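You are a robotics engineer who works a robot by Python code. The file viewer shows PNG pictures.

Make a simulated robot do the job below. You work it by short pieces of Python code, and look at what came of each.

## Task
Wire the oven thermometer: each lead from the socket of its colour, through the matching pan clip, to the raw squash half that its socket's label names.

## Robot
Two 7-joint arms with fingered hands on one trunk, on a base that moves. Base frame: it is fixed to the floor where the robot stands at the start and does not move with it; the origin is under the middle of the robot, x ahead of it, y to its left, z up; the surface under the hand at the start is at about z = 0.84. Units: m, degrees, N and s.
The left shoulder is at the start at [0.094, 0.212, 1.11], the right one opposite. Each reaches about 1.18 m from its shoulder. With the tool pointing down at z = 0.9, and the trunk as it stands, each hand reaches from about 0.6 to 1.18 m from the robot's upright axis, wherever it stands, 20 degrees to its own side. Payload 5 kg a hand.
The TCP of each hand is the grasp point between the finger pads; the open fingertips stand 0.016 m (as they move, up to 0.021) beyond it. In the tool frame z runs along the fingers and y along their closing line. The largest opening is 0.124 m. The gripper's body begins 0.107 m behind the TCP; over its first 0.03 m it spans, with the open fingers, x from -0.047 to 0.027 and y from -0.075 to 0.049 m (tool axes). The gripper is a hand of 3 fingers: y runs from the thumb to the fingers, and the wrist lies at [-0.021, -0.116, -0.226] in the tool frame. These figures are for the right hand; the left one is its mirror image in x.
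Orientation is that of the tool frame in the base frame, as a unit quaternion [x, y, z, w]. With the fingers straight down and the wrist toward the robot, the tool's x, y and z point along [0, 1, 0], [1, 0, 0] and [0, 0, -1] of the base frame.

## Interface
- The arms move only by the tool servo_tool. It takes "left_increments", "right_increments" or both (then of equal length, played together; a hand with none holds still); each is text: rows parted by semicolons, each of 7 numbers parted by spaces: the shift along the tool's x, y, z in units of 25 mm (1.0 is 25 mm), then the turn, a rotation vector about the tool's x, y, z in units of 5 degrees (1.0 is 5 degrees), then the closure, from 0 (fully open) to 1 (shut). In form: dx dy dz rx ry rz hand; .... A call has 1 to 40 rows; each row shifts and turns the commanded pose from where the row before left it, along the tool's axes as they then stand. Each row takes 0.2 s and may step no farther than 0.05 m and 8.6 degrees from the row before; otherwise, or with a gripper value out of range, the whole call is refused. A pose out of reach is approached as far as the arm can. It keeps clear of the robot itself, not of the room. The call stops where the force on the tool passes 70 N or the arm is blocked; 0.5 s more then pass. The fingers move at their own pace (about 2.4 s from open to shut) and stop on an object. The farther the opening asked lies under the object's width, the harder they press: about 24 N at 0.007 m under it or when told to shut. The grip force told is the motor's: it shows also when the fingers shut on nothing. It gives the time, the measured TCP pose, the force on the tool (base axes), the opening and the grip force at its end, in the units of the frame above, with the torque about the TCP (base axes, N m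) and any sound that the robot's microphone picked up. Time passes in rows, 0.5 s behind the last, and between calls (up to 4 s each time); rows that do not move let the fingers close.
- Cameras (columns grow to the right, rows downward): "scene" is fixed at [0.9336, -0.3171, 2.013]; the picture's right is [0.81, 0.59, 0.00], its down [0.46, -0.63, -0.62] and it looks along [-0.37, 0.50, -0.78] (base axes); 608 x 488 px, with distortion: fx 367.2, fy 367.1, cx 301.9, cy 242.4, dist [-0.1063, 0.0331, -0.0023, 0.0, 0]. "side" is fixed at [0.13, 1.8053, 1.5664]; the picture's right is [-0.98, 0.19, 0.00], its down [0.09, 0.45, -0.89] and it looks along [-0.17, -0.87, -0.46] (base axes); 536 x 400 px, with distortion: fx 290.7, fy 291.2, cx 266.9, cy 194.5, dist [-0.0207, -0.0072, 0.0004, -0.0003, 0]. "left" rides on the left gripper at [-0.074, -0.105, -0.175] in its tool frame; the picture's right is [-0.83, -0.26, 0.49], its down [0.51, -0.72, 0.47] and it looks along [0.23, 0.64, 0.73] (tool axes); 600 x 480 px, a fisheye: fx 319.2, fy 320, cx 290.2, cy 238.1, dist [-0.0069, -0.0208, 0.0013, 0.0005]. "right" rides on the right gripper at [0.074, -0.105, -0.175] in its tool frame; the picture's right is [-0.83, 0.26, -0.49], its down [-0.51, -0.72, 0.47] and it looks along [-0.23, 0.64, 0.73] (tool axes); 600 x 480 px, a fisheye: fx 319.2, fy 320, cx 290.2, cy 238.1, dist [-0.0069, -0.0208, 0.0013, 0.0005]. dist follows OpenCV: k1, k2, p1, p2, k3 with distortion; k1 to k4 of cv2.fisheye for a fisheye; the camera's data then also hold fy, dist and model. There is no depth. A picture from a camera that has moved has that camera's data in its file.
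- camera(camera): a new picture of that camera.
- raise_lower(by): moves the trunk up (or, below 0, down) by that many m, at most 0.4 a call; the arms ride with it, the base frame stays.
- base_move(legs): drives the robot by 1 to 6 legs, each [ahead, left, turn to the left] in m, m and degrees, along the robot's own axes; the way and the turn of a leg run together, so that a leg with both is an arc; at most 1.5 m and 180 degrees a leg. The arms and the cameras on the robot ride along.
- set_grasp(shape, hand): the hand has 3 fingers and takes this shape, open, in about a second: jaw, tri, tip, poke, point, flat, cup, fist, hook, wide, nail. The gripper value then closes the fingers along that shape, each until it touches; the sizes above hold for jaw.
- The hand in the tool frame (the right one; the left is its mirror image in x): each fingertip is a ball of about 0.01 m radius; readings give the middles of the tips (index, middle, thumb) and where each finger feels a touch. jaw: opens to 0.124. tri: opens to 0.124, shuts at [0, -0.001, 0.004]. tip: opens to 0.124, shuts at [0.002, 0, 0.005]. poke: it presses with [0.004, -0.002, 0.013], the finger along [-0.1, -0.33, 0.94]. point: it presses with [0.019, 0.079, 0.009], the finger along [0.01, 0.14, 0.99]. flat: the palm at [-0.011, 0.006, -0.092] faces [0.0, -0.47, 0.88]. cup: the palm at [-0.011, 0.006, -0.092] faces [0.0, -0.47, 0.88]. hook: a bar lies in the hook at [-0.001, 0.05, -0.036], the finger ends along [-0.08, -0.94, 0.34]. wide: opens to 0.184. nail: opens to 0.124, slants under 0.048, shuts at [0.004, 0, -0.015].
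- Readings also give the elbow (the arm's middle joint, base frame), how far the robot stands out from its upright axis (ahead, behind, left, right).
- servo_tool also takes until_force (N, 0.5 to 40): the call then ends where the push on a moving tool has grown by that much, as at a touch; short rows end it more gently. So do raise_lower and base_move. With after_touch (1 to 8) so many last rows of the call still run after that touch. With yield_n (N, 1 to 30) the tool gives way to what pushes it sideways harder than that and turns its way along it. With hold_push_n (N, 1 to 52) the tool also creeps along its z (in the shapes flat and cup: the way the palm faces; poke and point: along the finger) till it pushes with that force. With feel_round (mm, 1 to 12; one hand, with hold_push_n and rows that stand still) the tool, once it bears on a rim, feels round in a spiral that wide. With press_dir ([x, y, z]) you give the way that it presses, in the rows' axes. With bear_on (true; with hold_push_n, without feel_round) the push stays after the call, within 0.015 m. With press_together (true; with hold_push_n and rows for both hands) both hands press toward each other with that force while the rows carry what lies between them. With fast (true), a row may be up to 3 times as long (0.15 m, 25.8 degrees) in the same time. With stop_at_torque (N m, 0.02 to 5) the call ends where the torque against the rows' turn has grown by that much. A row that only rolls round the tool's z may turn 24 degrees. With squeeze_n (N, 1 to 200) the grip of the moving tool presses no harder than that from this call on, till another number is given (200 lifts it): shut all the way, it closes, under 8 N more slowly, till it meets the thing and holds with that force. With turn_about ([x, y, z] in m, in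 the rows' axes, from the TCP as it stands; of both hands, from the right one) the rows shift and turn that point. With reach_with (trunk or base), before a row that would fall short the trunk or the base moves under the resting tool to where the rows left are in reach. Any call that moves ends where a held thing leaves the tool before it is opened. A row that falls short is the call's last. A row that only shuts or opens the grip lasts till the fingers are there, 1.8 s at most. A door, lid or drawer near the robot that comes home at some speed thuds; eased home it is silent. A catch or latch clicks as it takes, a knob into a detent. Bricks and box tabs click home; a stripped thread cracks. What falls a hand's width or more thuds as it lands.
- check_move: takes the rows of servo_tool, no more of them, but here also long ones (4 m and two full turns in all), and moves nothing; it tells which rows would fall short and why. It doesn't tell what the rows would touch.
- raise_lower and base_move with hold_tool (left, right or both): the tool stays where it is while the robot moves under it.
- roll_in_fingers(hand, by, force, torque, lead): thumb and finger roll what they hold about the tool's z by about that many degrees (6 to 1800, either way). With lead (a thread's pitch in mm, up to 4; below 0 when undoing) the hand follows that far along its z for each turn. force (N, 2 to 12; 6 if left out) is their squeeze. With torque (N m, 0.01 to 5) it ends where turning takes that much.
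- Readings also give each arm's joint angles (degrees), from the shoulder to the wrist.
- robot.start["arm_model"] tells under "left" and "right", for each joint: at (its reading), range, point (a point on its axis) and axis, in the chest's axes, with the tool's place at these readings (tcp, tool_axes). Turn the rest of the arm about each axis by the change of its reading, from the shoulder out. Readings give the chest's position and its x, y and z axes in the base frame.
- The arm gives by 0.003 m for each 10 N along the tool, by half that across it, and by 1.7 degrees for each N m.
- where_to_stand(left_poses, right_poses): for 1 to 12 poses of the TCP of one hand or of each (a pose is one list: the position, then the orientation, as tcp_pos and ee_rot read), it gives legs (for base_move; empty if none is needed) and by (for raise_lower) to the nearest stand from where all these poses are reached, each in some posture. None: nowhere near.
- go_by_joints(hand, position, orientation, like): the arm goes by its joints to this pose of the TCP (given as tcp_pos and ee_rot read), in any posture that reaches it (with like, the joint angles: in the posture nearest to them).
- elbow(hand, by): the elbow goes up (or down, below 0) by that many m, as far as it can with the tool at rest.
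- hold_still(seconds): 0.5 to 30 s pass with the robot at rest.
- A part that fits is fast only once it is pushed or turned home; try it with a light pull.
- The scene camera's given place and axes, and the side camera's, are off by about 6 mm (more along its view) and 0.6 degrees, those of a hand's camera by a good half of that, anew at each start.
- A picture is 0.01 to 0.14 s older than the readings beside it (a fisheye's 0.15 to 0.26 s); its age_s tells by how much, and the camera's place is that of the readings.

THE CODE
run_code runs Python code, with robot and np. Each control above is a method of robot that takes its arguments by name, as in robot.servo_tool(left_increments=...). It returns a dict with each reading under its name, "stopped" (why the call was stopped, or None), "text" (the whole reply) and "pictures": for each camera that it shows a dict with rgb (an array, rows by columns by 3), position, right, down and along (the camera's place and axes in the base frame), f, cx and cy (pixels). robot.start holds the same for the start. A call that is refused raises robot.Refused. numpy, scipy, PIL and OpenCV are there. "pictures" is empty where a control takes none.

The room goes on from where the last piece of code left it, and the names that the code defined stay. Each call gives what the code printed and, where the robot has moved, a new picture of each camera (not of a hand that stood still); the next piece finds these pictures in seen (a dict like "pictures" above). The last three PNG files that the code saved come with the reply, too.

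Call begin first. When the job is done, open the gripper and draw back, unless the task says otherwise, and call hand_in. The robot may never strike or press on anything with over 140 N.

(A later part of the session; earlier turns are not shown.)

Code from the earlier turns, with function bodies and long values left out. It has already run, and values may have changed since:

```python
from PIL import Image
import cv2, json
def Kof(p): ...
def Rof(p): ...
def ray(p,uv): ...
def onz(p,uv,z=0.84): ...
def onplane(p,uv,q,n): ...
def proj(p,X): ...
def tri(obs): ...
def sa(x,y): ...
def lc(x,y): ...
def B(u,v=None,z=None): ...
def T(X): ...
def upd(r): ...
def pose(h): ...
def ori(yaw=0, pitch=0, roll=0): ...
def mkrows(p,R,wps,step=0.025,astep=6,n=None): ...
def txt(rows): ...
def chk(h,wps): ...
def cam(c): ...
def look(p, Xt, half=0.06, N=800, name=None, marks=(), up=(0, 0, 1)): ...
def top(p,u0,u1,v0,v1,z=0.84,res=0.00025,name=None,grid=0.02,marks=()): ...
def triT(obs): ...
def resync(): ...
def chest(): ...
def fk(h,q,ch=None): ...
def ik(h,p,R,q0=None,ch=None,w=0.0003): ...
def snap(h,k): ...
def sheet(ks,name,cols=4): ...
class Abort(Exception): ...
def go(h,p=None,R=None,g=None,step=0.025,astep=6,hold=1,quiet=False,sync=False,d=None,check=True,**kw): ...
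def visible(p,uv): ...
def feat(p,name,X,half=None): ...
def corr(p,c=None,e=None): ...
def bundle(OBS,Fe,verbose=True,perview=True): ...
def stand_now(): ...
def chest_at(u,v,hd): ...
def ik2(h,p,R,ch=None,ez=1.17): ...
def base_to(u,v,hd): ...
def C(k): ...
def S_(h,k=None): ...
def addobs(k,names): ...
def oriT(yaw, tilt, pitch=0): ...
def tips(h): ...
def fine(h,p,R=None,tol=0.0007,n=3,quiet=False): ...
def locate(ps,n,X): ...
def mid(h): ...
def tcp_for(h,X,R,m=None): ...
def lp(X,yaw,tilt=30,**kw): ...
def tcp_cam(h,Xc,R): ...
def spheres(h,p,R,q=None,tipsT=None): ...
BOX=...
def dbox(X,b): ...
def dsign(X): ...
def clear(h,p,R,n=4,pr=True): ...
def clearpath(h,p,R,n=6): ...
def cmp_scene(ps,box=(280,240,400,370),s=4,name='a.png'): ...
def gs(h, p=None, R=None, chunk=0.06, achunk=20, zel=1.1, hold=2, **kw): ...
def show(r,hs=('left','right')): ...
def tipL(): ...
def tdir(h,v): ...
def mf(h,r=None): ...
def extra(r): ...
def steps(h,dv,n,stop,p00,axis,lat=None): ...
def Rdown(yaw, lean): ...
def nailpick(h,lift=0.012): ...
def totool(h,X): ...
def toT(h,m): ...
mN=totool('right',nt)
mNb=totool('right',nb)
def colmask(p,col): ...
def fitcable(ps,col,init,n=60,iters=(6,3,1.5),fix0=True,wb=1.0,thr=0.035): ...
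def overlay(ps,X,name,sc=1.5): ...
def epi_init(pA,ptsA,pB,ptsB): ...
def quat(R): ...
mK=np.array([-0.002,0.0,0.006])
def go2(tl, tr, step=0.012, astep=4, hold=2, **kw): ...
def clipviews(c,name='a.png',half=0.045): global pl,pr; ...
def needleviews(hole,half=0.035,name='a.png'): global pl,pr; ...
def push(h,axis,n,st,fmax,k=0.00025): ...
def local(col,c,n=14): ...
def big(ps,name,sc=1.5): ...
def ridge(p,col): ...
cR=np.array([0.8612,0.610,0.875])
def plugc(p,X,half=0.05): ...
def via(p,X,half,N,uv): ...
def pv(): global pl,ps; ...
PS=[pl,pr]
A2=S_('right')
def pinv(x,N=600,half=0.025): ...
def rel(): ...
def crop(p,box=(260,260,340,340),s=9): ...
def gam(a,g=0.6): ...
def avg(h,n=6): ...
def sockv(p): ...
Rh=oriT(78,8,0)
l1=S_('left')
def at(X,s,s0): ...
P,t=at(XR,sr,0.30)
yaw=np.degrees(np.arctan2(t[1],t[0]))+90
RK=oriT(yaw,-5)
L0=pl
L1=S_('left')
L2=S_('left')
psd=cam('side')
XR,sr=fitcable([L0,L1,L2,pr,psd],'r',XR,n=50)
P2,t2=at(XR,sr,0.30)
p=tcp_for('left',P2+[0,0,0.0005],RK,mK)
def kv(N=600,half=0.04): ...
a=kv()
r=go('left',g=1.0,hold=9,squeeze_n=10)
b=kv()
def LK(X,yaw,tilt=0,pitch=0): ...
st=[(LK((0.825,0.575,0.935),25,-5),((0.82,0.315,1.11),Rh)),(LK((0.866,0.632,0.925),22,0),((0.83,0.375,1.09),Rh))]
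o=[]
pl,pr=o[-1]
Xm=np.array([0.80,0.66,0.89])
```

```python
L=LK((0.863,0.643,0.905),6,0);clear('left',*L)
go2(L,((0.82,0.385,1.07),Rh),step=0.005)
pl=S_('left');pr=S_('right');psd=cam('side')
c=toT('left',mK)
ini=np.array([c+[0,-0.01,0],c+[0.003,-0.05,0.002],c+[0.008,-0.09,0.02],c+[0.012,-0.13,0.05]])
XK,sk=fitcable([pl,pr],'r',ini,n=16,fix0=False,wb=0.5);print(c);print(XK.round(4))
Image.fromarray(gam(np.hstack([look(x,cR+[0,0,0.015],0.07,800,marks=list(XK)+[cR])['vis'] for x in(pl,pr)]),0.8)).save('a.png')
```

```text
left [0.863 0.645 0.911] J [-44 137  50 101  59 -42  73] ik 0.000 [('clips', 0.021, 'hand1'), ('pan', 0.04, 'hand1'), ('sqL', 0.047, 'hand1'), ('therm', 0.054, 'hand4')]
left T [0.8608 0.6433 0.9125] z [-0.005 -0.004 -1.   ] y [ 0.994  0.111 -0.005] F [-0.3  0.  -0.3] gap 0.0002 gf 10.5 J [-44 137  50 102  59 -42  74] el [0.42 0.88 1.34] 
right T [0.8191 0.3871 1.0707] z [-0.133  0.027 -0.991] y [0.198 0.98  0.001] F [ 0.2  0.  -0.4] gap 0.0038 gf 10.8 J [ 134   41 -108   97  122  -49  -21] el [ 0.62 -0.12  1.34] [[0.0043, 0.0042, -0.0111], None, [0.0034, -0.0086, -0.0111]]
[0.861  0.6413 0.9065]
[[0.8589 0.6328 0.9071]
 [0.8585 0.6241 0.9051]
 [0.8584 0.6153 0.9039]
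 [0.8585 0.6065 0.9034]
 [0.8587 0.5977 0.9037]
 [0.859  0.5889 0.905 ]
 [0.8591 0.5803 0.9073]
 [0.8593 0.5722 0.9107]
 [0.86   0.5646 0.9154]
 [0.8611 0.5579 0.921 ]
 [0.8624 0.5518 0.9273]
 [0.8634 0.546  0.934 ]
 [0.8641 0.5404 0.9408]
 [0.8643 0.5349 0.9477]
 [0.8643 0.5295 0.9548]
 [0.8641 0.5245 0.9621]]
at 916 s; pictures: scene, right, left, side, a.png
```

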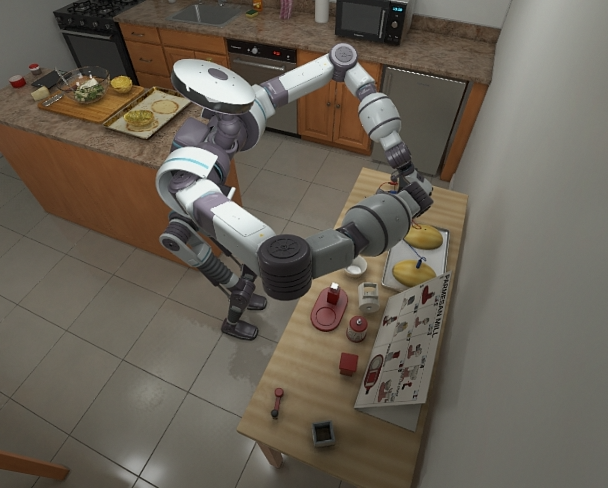

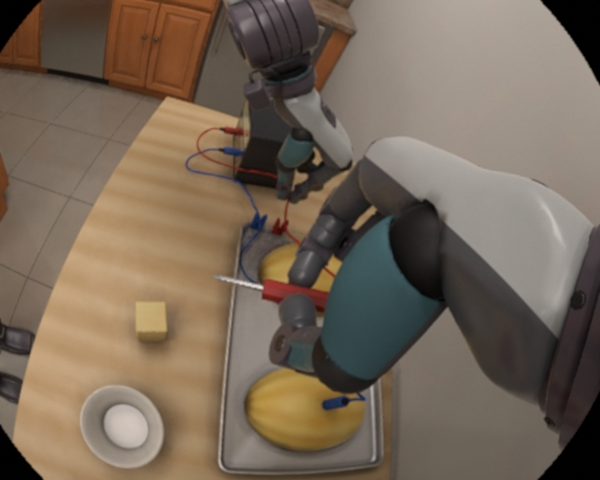

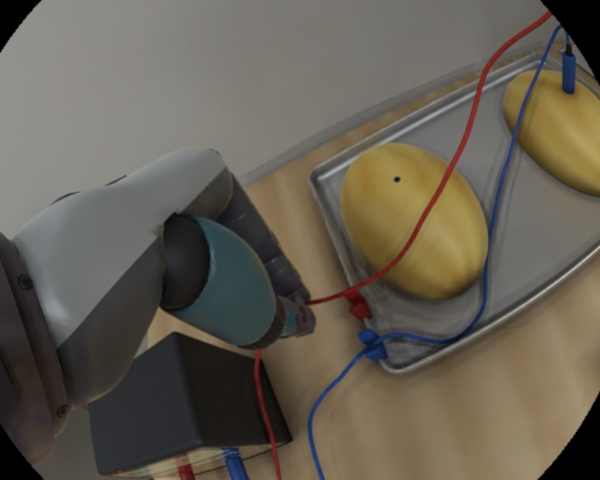

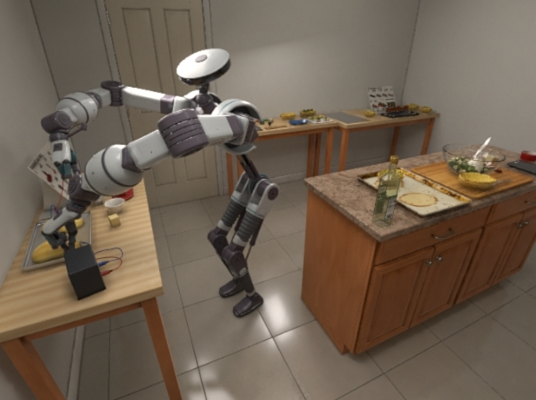

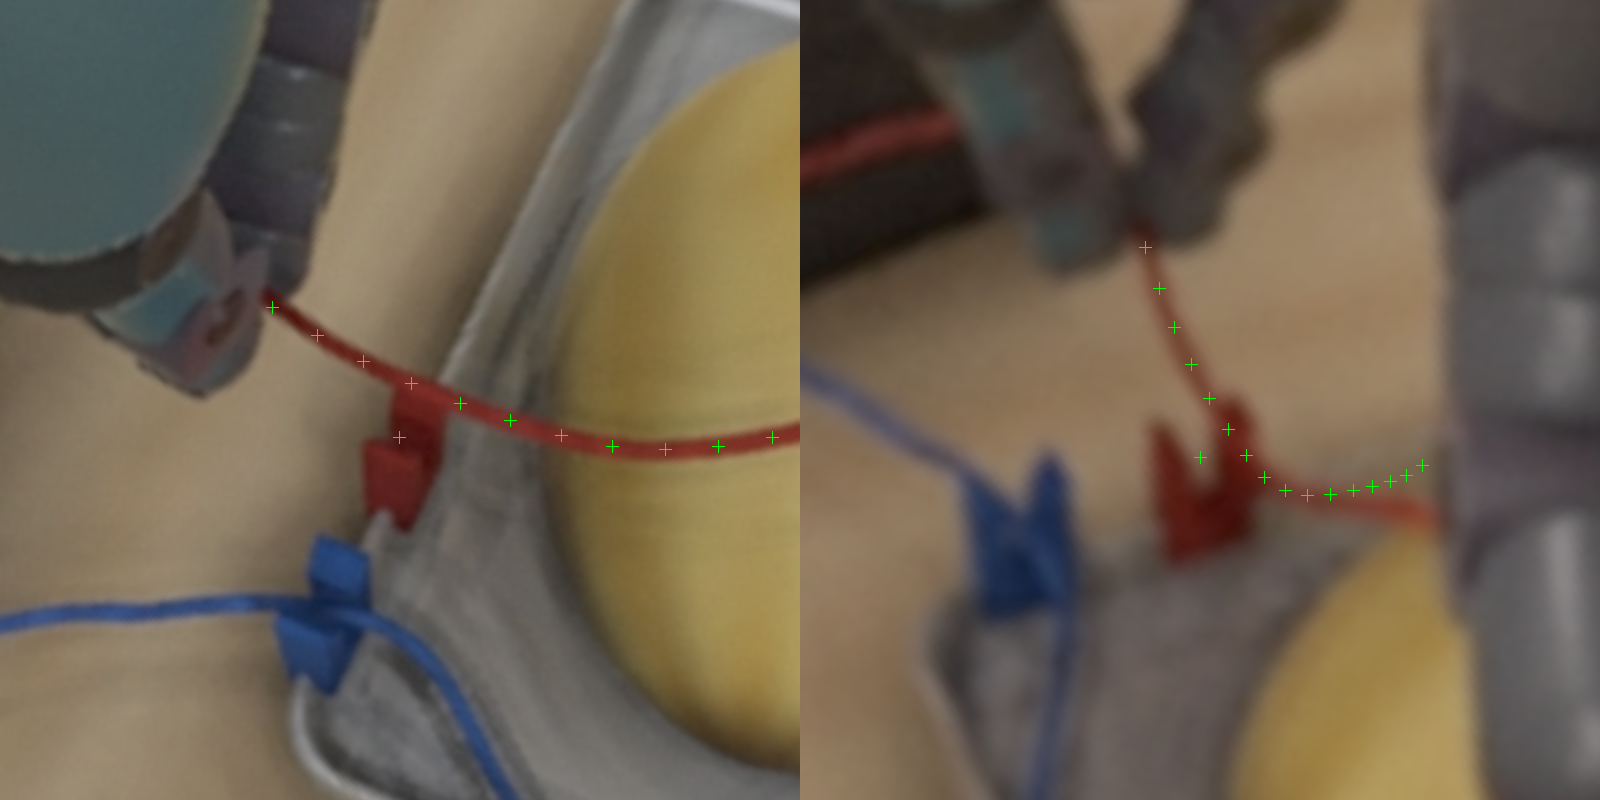

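```python
o=[]
for z,zr in((0.883,1.055),(0.866,1.04)):
    L=LK((0.8655,0.644,z),6,0);clear('left',*L)
    go2(L,((0.82,0.385,zr),Rh),step=0.003,until_force=4)
    pl=S_('left');pr=S_('right');print(toT('left',mK))
    o.append(np.hstack([look(x,cR+[0,0,0.003],0.05,600,marks=[cR])['vis'] for x in(pl,pr)]))
Image.fromarray(gam(np.vstack(o),0.8)).save('a.png')
```

```text
left [0.865 0.646 0.889] J [-46 138  50 100  56 -41  75] ik 0.000 [('clips', 0.014, 'hand1'), ('pan', 0.023, 'hand1'), ('table', 0.034, 'hand0'), ('therm', 0.046, 'hand7')]
left T [0.8631 0.6457 0.8899] z [-0.005 -0.004 -1.   ] y [ 0.994  0.111 -0.005] F [-0.2 -0.2  0.4] gap 0.0002 gf 10.0 J [-45 138  50 101  57 -41  75] el [0.44 0.88 1.33] 
right T [0.8194 0.3879 1.056 ] z [-0.133  0.027 -0.991] y [0.198 0.98  0.001] F [-0.4 -0.1  0.2] gap 0.0038 gf 10.9 J [ 134   41 -109   97  122  -47  -22] el [ 0.62 -0.11  1.34] [[0.0043, 0.0048, -0.0114], None, [0.0043, -0.0082, -0.0108]]
[0.8633 0.6437 0.8839]
left [0.865 0.646 0.872] J [-47 138  50 100  55 -40  76] ik 0.000 [('clips', 0.012, 'hand4'), ('pan', 0.015, 'hand1'), ('table', 0.017, 'hand0'), ('therm', 0.036, 'hand7')]
left T [0.8619 0.6452 0.873 ] z [-0.005 -0.004 -1.   ] y [ 0.994  0.111 -0.005] F [ 0.1  0.2 -0.4] gap 0.0002 gf 10.1 J [-47 138  50 100  55 -41  76] el [0.43 0.88 1.32] 
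right T [0.8181 0.3872 1.0396] z [-0.133  0.027 -0.991] y [0.198 0.98  0.001] F [ 0.1  0.1 -0.6] gap 0.0038 gf 10.8 J [ 133   41 -109   98  121  -46  -22] el [ 0.62 -0.11  1.33] [[0.0035, 0.0035, -0.0119], None, [0.0037, -0.0086, -0.0111]]
[0.8621 0.6432 0.867 ]
at 920 s; pictures: scene, right, left, side, a.png
```

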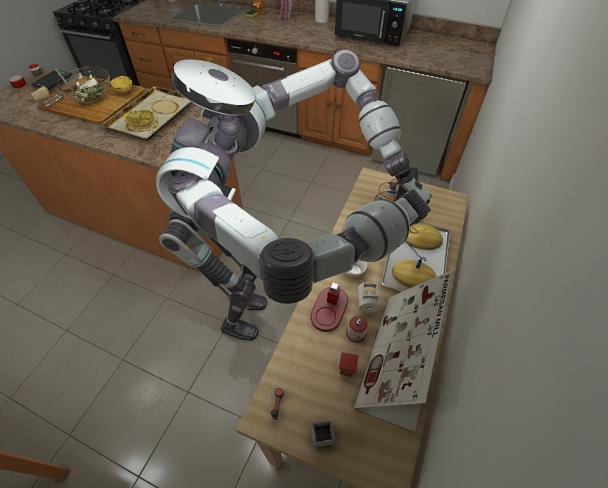

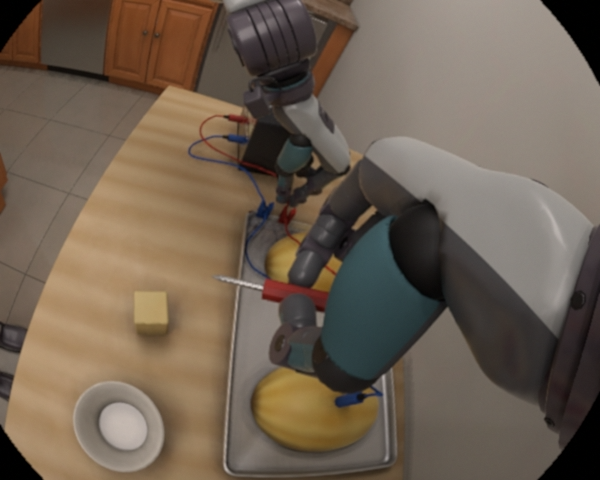

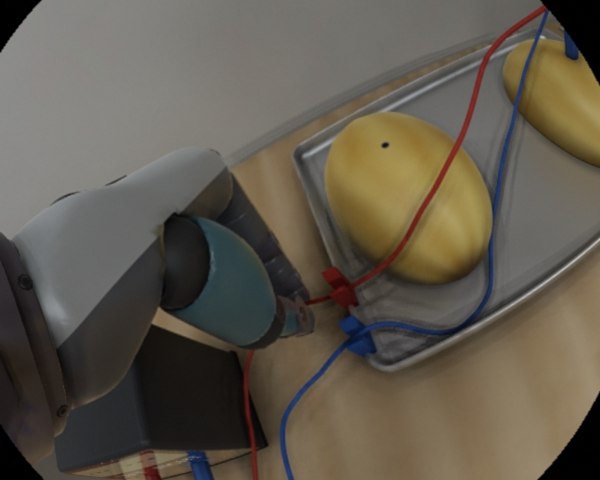

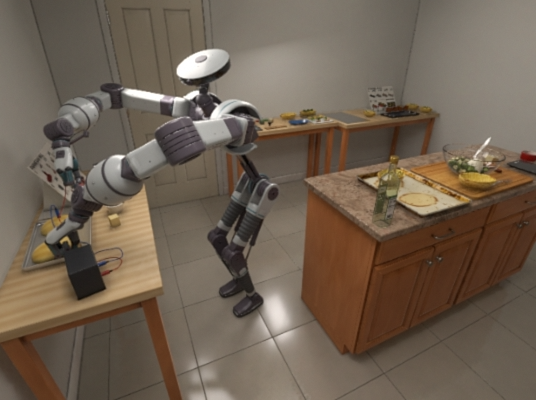

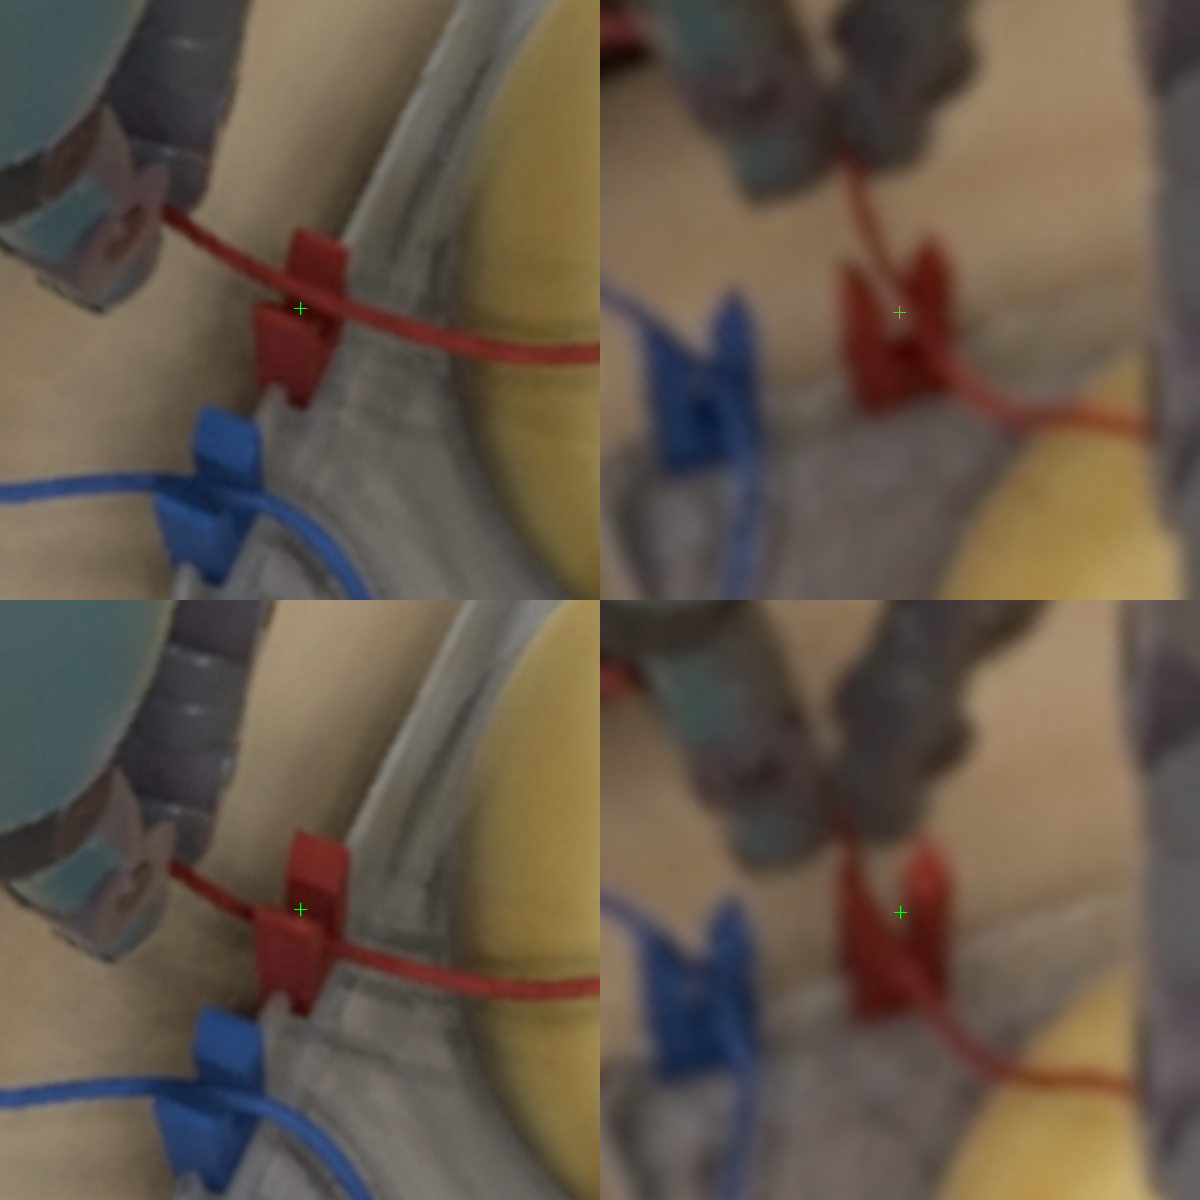

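```python
L=LK((0.8655,0.644,0.861),6,0)
go('left',*L,step=0.002,until_force=3,hold=2);print(toT('left',mK))
print(hL,mN,mNb)
BOX['blueprobe']=((0.935,0.36,0.945),(0.015,0.03,0.045),0)
for p,R in [((0.86,0.43,1.06),oriT(45,10)),((0.88,0.47,1.05),oriT(20,10)),((0.91,0.49,1.01),oriT(50,-30)),((0.93,0.51,0.99),oriT(85,-60)),((0.93,0.51,0.99),oriT(105,-60))]:
    clear('right',np.array(p),R)
for yw in (80,90,100,110,120):
    R=oriT(yw,-60);p=tcp_for('right',hL+[0,0,-0.033],R,mN);print(yw);clear('right',p,R);clear('right',p+[0,0,0.045],R)
```

```text
left T [0.8624 0.6456 0.8683] z [-0.005 -0.004 -1.   ] y [ 0.994  0.111 -0.005] F [ 0.  -0.4 -0.2] gap 0.0002 gf 10.6 J [-47 138  49 100  54 -41  77] el [0.44 0.88 1.32] 
[0.8626 0.6436 0.8623]
Traceback (most recent call last):
  File "code148", line 3, in <module>
    print(hL,mN,mNb)
          ^^
NameError: name 'hL' is not defined
at 921 s; pictures: scene, left, side
```

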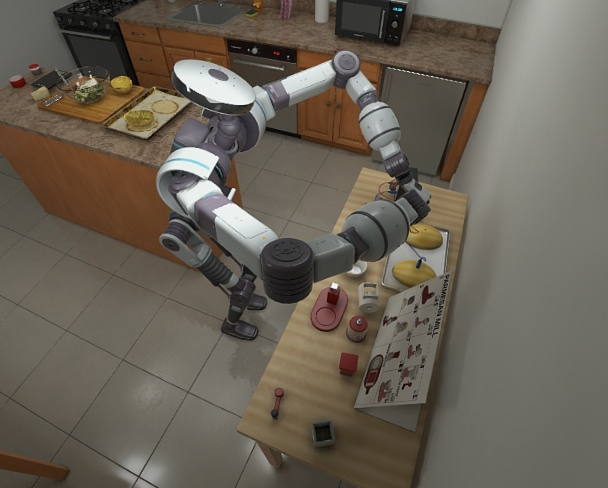

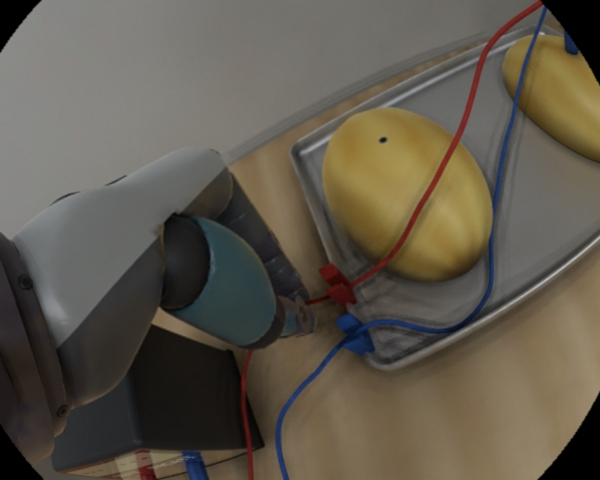

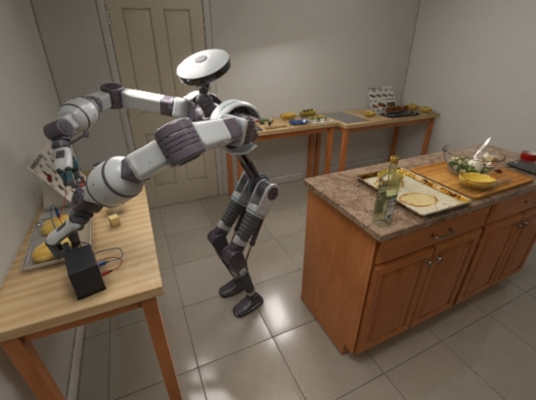

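```python
hL=np.array([0.9283,0.5428,0.901]);print(mN,mNb)
pl=S_('left')
ob=[];o=[]
for x in (pl,L0,L1,L2,l1,A2 if False else PS[2]):
    f,v=feat(x,'hL',hL);o.append(cv2.resize(v,(280,280)))
    if f is not None: ob.append((x,f))
print(triT(ob));Image.fromarray(np.hstack(o)).save('a.png')
BOX['blueprobe']=((0.935,0.36,0.945),(0.015,0.03,0.045),0)
for p,R in [((0.86,0.43,1.06),oriT(45,10)),((0.88,0.47,1.05),oriT(20,10)),((0.91,0.49,1.01),oriT(50,-30)),((0.93,0.51,0.99),oriT(85,-60)),((0.93,0.51,0.99),oriT(105,-60))]:
    clear('right',np.array(p),R)
for yw in (80,90,100,110,120):
    R=oriT(yw,-60);p=tcp_for('right',hL+[0,0,-0.033],R,mN);print(yw);clear('right',p,R);clear('right',p+[0,0,0.045],R)
```

```text
[ 0.0521 -0.0067  0.0147] [ 0.0225 -0.0043 -0.0024]
(array([0.9269, 0.5429, 0.9031]), [0.0007, 0.0008, 0.0007, 0.0005, 0.0008, 0.0011])
right [0.86 0.43 1.06] J [ 140   36 -117  100   97  -37   32] ik 0.000 [('blueprobe', 0.086, 'hand0'), ('other', 0.127, 'hand0'), ('sqR', 0.145, 'hand1'), ('sqL', 0.152, 'hand0')]
right [0.88 0.47 1.05] J [ 136   30 -112  100   72  -50   74] ik 0.000 [('blueprobe', 0.095, 'hand0'), ('other', 0.102, 'hand4'), ('sqL', 0.135, 'hand0'), ('wall', 0.141, 'hand6')]
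right [0.91 0.49 1.01] J [ 131   21 -111   97   52  -61   42] ik 0.000 [('other', 0.065, 'hand11'), ('blueprobe', 0.078, 'hand1'), ('sqL', 0.094, 'hand0'), ('sqR', 0.116, 'hand1')]
right [0.93 0.51 0.99] J [ 114   29 -100  104   16  -49   13] ik 0.000 [('other', 0.025, 'hand7'), ('blueprobe', 0.07, 'hand4'), ('sqL', 0.075, 'hand0'), ('sqR', 0.107, 'hand4')]
right [0.93 0.51 0.99] J [109  35 -94 102  33 -26 -17] ik 0.000 [('other', 0.047, 'hand6'), ('blueprobe', 0.053, 'hand5'), ('sqL', 0.075, 'hand0'), ('sqR', 0.103, 'hand4')]
80
right [0.943 0.547 0.92 ] J [ 114   20 -109   95   10  -52   26] ik 0.000 [('other', -0.0, 'hand6'), ('sqL', 0.005, 'hand0'), ('pan', 0.044, 'hand0'), ('clips', 0.049, 'hand6')]
right [0.943 0.547 0.965] J [ 118   21 -108   97   14  -52   24] ik 0.000 [('other', 0.002, 'hand6'), ('sqL', 0.05, 'hand0'), ('clips', 0.089, 'hand2'), ('pan', 0.089, 'hand0')]
90
right [0.942 0.549 0.92 ] J [100  26 -90  96  12 -42   1] ik 0.000 [('other', 0.004, 'hand6'), ('sqL', 0.005, 'hand0'), ('pan', 0.044, 'hand0'), ('housing', 0.045, 'fore1')]
right [0.942 0.549 0.965] J [ 113   25 -103   98   15  -42   13] ik 0.000 [('other', 0.007, 'hand6'), ('sqL', 0.05, 'hand0'), ('clips', 0.085, 'hand2'), ('pan', 0.089, 'hand0')]
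100
right [0.94  0.552 0.92 ] J [ 96  28 -85  95  23 -32 -17] ik 0.000 [('sqL', 0.005, 'hand0'), ('other', 0.012, 'hand6'), ('housing', 0.032, 'fore1'), ('post', 0.038, 'fore0')]
right [0.94  0.552 0.965] J [102  29 -88  97  26 -33 -14] ik 0.000 [('other', 0.014, 'hand6'), ('sqL', 0.05, 'hand0'), ('housing', 0.076, 'fore1'), ('clips', 0.082, 'hand2')]
110
right [0.939 0.554 0.92 ] J [ 99  30 -87  93  41 -22 -35] ik 0.000 [('sqL', 0.005, 'hand0'), ('other', 0.022, 'hand6'), ('housing', 0.039, 'fore1'), ('clips', 0.043, 'hand2')]
right [0.939 0.554 0.965] J [106  31 -93  95  42 -21 -28] ik 0.000 [('other', 0.024, 'hand6'), ('sqL', 0.05, 'hand0'), ('blueprobe', 0.077, 'hand5'), ('clips', 0.08, 'hand2')]
120
right [0.936 0.555 0.92 ] J [ 110   30 -103   89   83   -7  -70] ik 0.000 [('sqL', 0.005, 'hand0'), ('sqR', 0.032, 'hand11'), ('other', 0.033, 'hand6'), ('blueprobe', 0.041, 'hand8')]
right [0.936 0.555 0.965] J [ 120   29 -111   91   84   -4  -63] ik 0.000 [('other', 0.031, 'hand2'), ('sqL', 0.05, 'hand0'), ('blueprobe', 0.06, 'hand8'), ('sqR', 0.074, 'hand11')]
at 921 s; pictures: a.png
```

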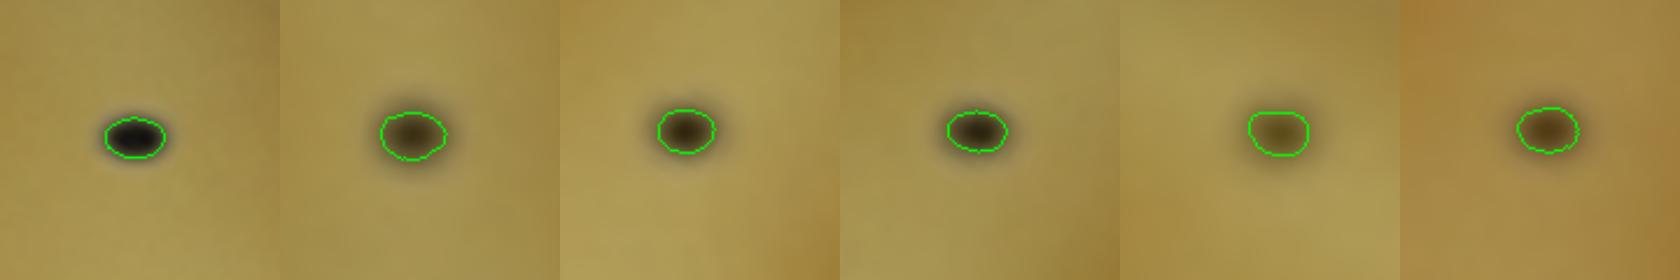

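```python
hL=np.array([0.9272,0.5429,0.9025])
o=[]
for p,R in [((0.86,0.43,1.05),oriT(45,10)),((0.885,0.475,1.035),oriT(22,5))]:
    gs('right',p,R,step=0.008,astep=4,zel=1.15);o.append(S_('left'))
pl=o[-1];pr=S_('right');psd=cam('side')
big(o,'a.png')
```

```text
right T [0.8596 0.4319 1.0516] z [-0.12   0.121 -0.985] y [0.702 0.712 0.002] F [ 0.1  0.  -0.2] gap 0.0039 gf 10.0 J [ 145   33 -124  100  101  -32   31] el [ 0.62 -0.06  1.41] [[0.0037, 0.0032, -0.0116], None, [0.0033, -0.0088, -0.0109]]
right T [0.8844 0.4775 1.0349] z [-0.032  0.083 -0.996] y [0.925 0.38  0.002] F [ 0.2 -0.1 -0.2] gap 0.0041 gf 11.3 J [ 143   24 -124   98   75  -43   75] el [0.64 0.02 1.43] [[0.0045, 0.0032, -0.0107], None, [0.0042, -0.0086, -0.0104]]
at 928 s; pictures: scene, right, side, a.png
```

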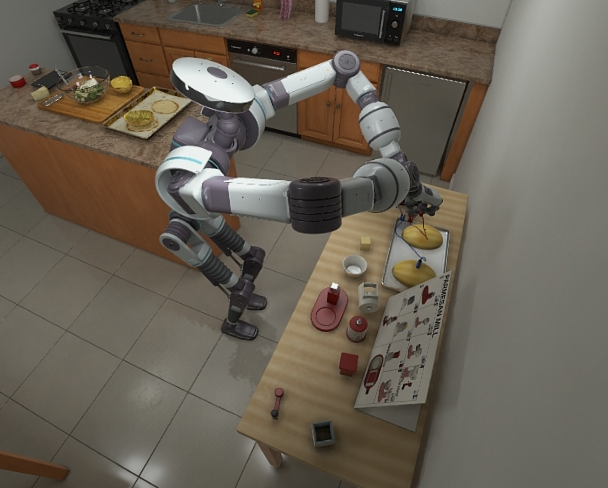

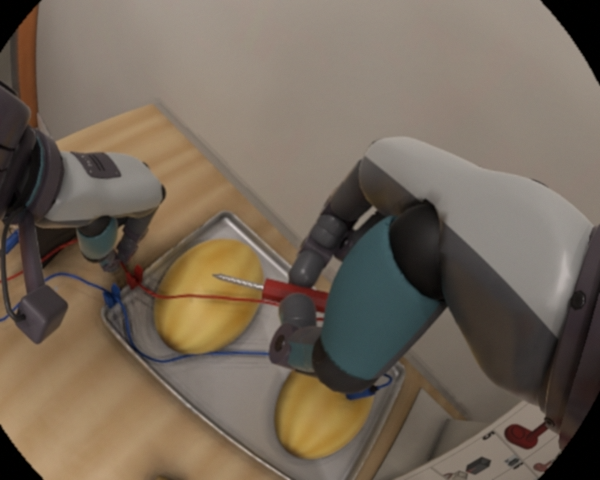

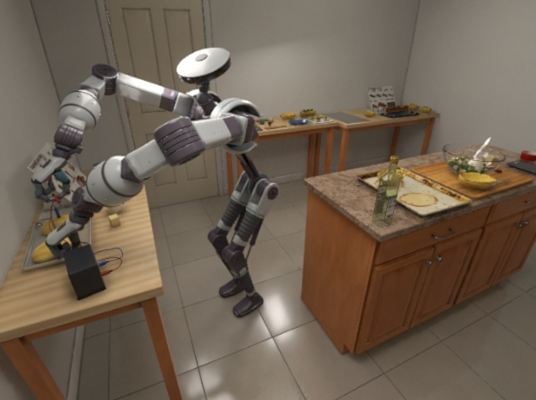

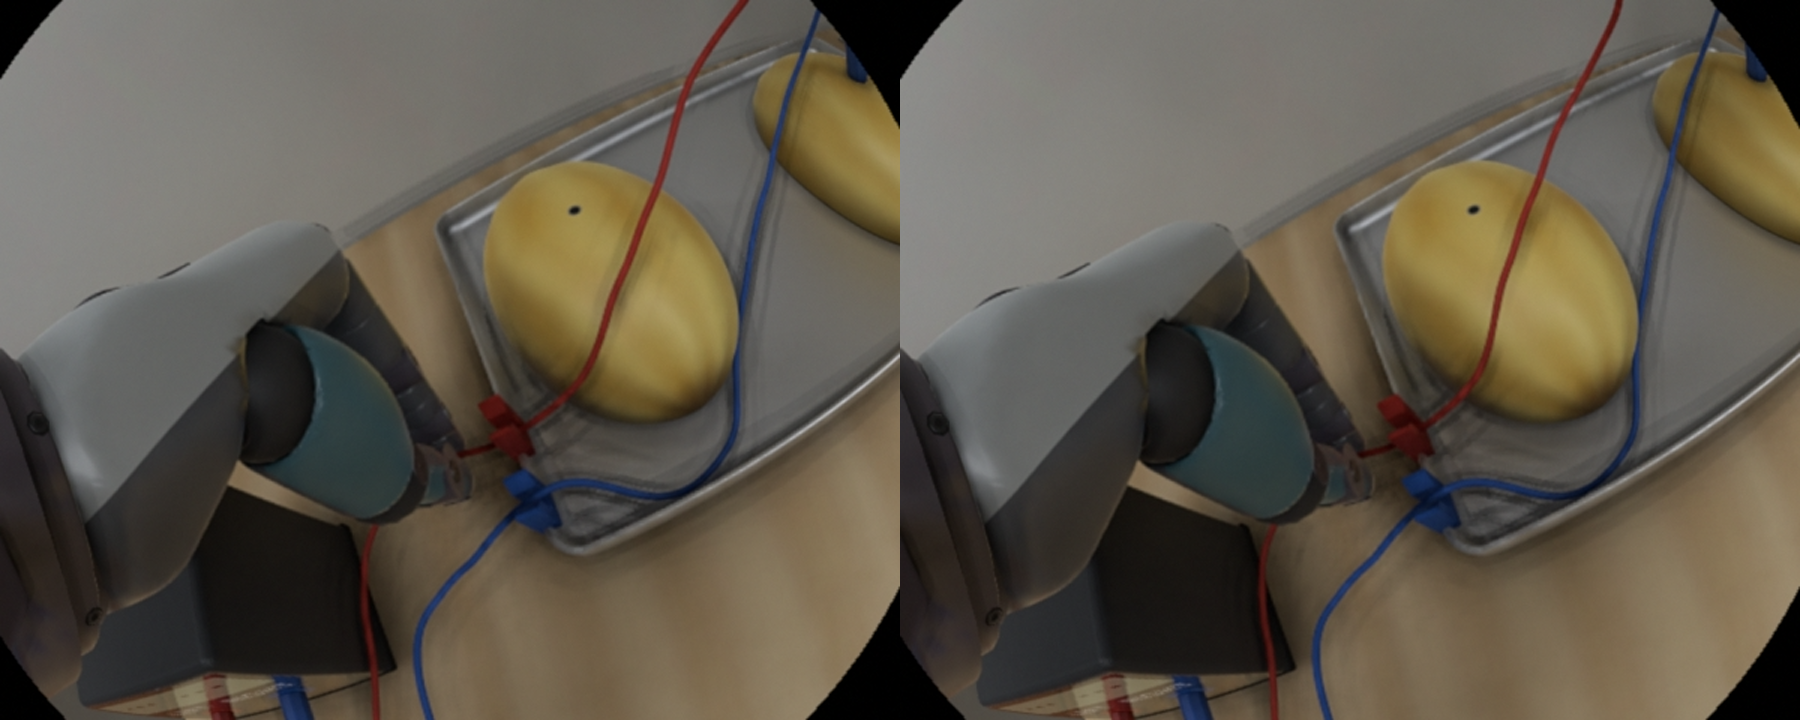

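```python
gs('right',(0.915,0.495,1.0),oriT(50,-30),step=0.008,astep=4,zel=1.15)
clear('right',np.array((0.925,0.505,0.99)),oriT(68,-48))
pl=S_('left');pr=S_('right');psd=cam('side');ps=cam('scene')
Xm=np.array([0.91,0.50,0.95])
Image.fromarray(gam(np.hstack([look(x,Xm,0.15,600)['vis'] for x in(pr,psd,ps)]),0.8)).save('a.png')
```

```text
right T [0.9148 0.4988 0.9993] z [ 0.388 -0.321 -0.864] y [0.64  0.768 0.002] F [-0.1 -0.  -0.3] gap 0.0041 gf 10.7 J [ 139   14 -126   96   56  -50   52] el [0.65 0.09 1.41] [[0.0037, 0.0039, -0.0113], None, [0.0045, -0.0095, -0.011]]
right [0.925 0.505 0.99 ] J [ 138   14 -130  100   33  -49   49] ik 0.000 [('other', 0.031, 'hand7'), ('sqL', 0.075, 'hand0'), ('blueprobe', 0.078, 'hand4'), ('sqR', 0.108, 'hand1')]
at 932 s; pictures: scene, right, side, a.png
```

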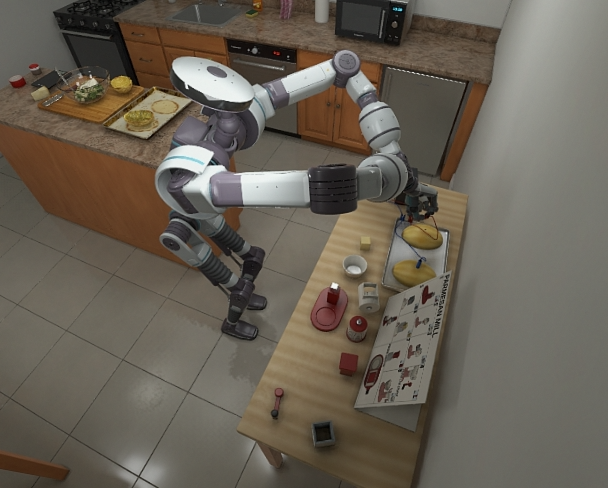

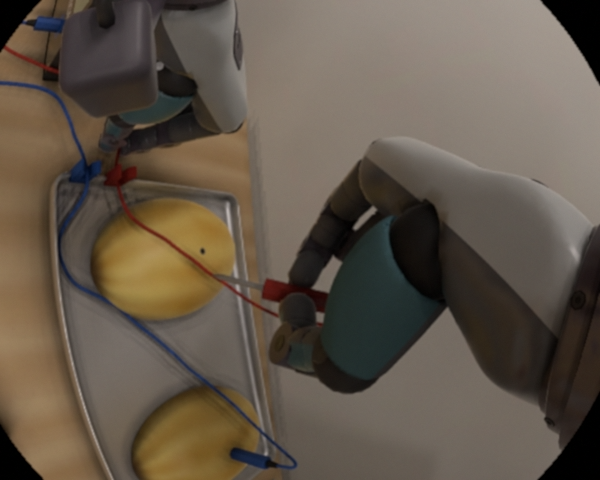

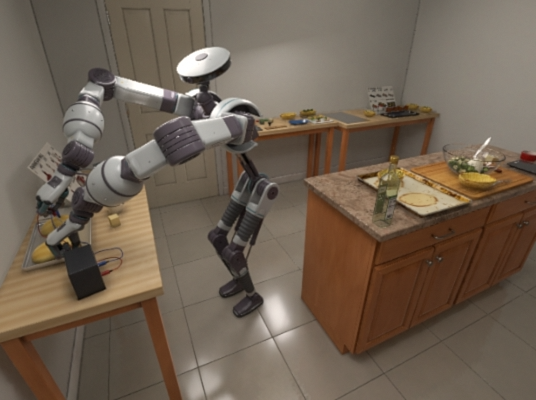

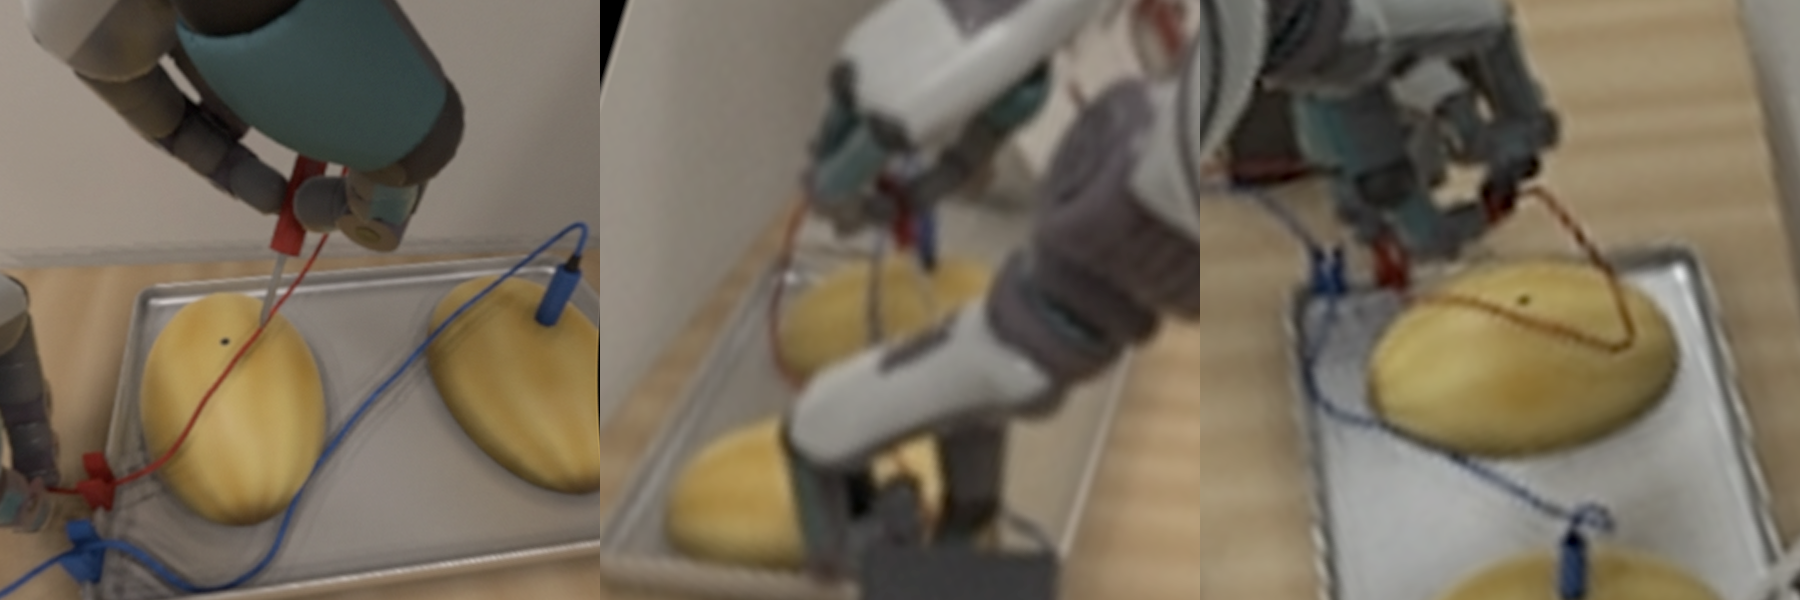

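```python
clear('right',np.array((0.938,0.505,0.995)),oriT(72,-52))
gs('right',(0.938,0.505,0.995),oriT(72,-52),step=0.006,astep=4,zel=1.15)
def cv_(half=0.05,N=600): return np.hstack([look(S_(h),cR+[-0.01,0.015,0.003],half,N,marks=[cR])['vis'] for h in('left','right')])
a=cv_()
r=go('left',g=0.86,hold=6);print(r['left_fingertips'])
b=cv_()
Image.fromarray(gam(np.vstack([a,b]),0.8)).save('a.png')
```

```text
right [0.938 0.505 0.995] J [ 138   15 -130  100   28  -47   48] ik 0.000 [('other', 0.038, 'hand7'), ('blueprobe', 0.073, 'hand4'), ('sqL', 0.08, 'hand0'), ('sqR', 0.111, 'hand1')]
right T [0.9365 0.508  0.9953] z [ 0.751 -0.241 -0.614] y [0.306 0.952 0.   ] F [-0.1  0.  -0.1] gap 0.0041 gf 10.5 J [ 136   17 -125  100   28  -49   42] el [0.67 0.07 1.37] [[0.0037, 0.0044, -0.0108], None, [0.0038, -0.0085, -0.0112]]
left T [0.862  0.6457 0.8681] z [-0.005 -0.004 -1.   ] y [ 0.994  0.111 -0.005] F [-0.1 -0.1  0. ] gap 0.0201 gf 0.1 J [-48 138  50 100  54 -41  77] el [0.44 0.88 1.32] 
[[-0.0017, 0.0187, 0.0049], [0.0125, -0.0042, -0.057], [0.0003, -0.0203, 0.0045]]
at 937 s; pictures: scene, right, left, side, a.png
```

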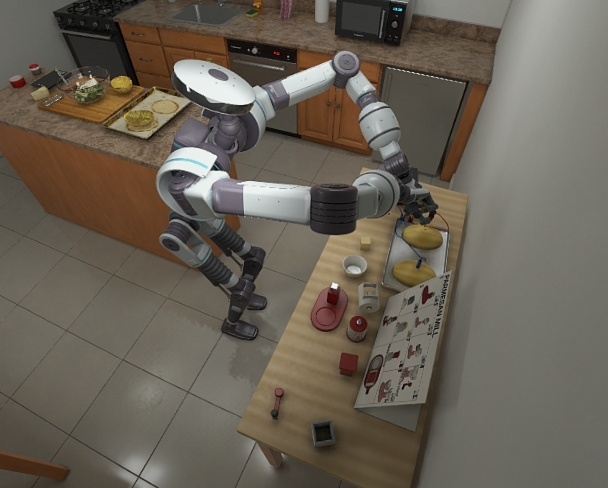

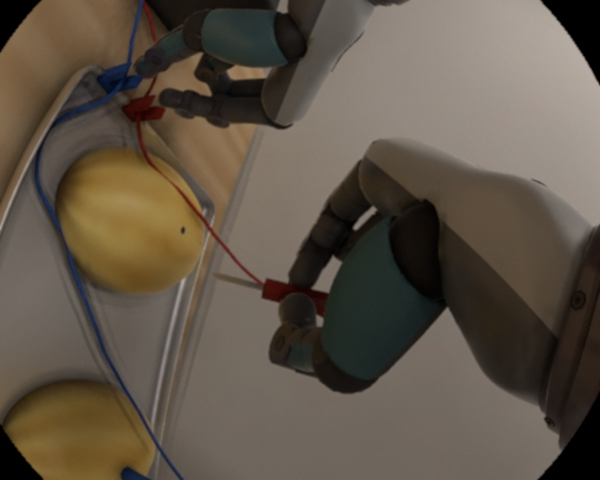

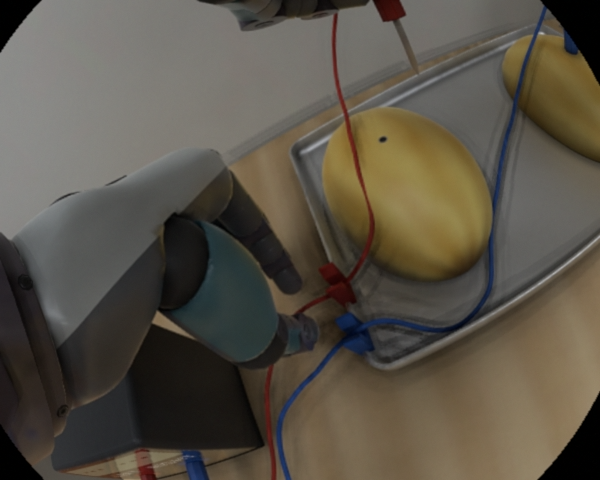

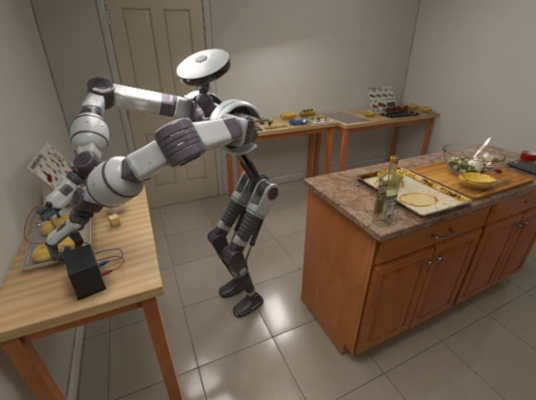

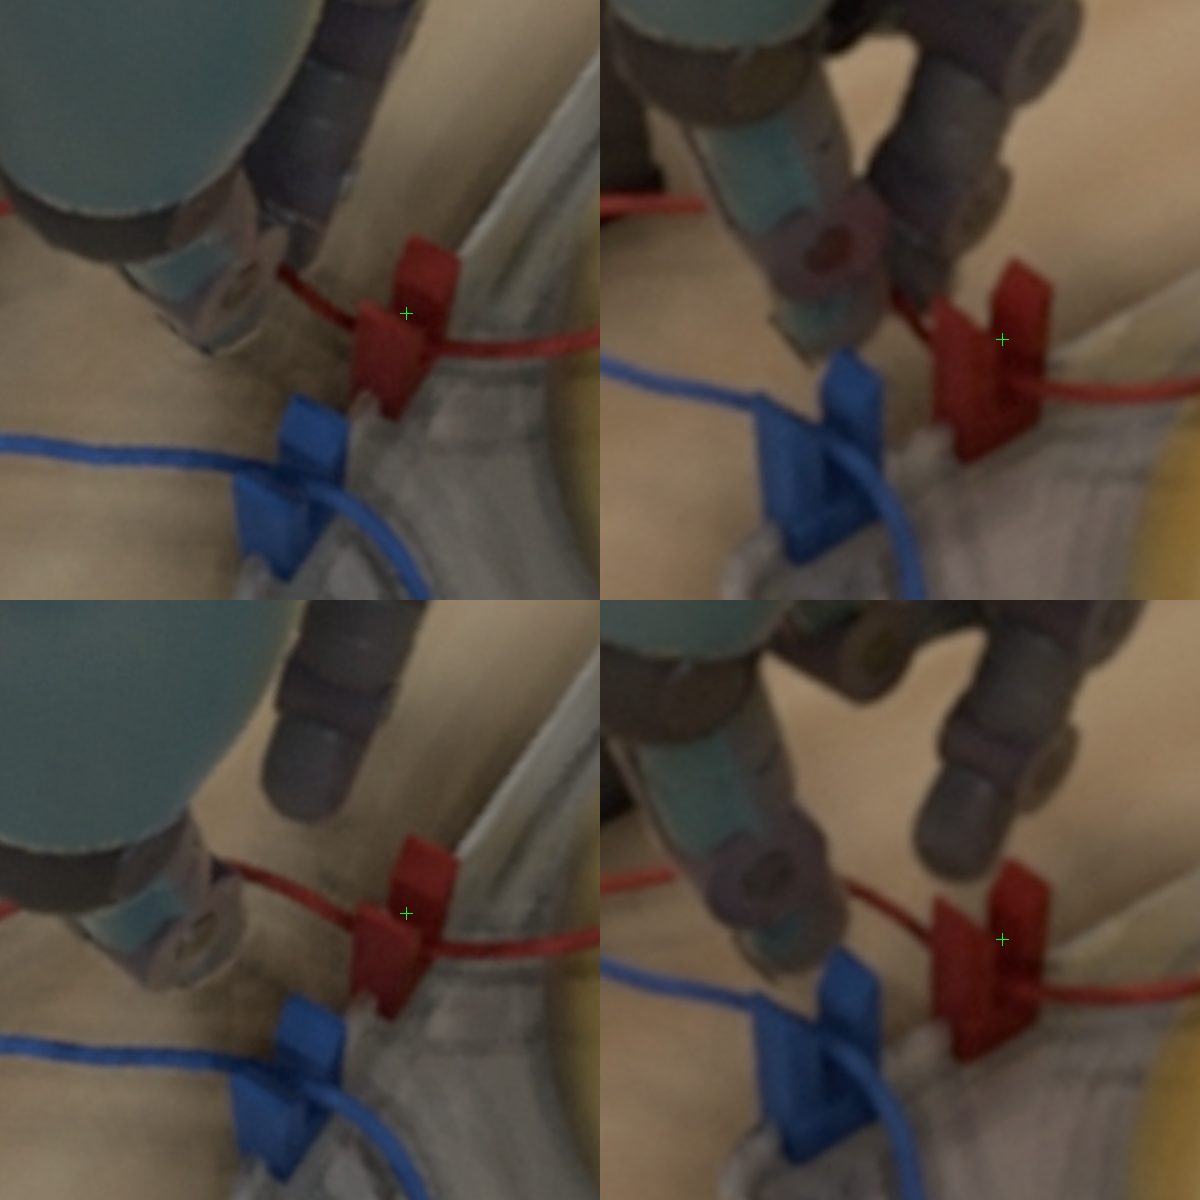

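```python
go('left',d=(-0.005,-0.004,0),step=0.002,hold=2,quiet=True);a=cv_(N=500)
go('left',d=(0,0,0.012),step=0.002,hold=2,quiet=True);b=cv_(N=500)
go('left',d=(0,0.0,0.018),step=0.003,hold=2);c_=cv_(N=500)
Image.fromarray(gam(np.vstack([a,b,c_]),0.8)).save('a.png')
```

```text
left T [0.858  0.6399 0.898 ] z [-0.003 -0.005 -1.   ] y [ 0.995  0.103 -0.004] F [ 0.3 -0.3 -0.1] gap 0.0201 gf 0.1 J [-44 137  49 102  57 -42  75] el [0.43 0.88 1.33]
at 942 s; pictures: scene, left, side, a.png
```

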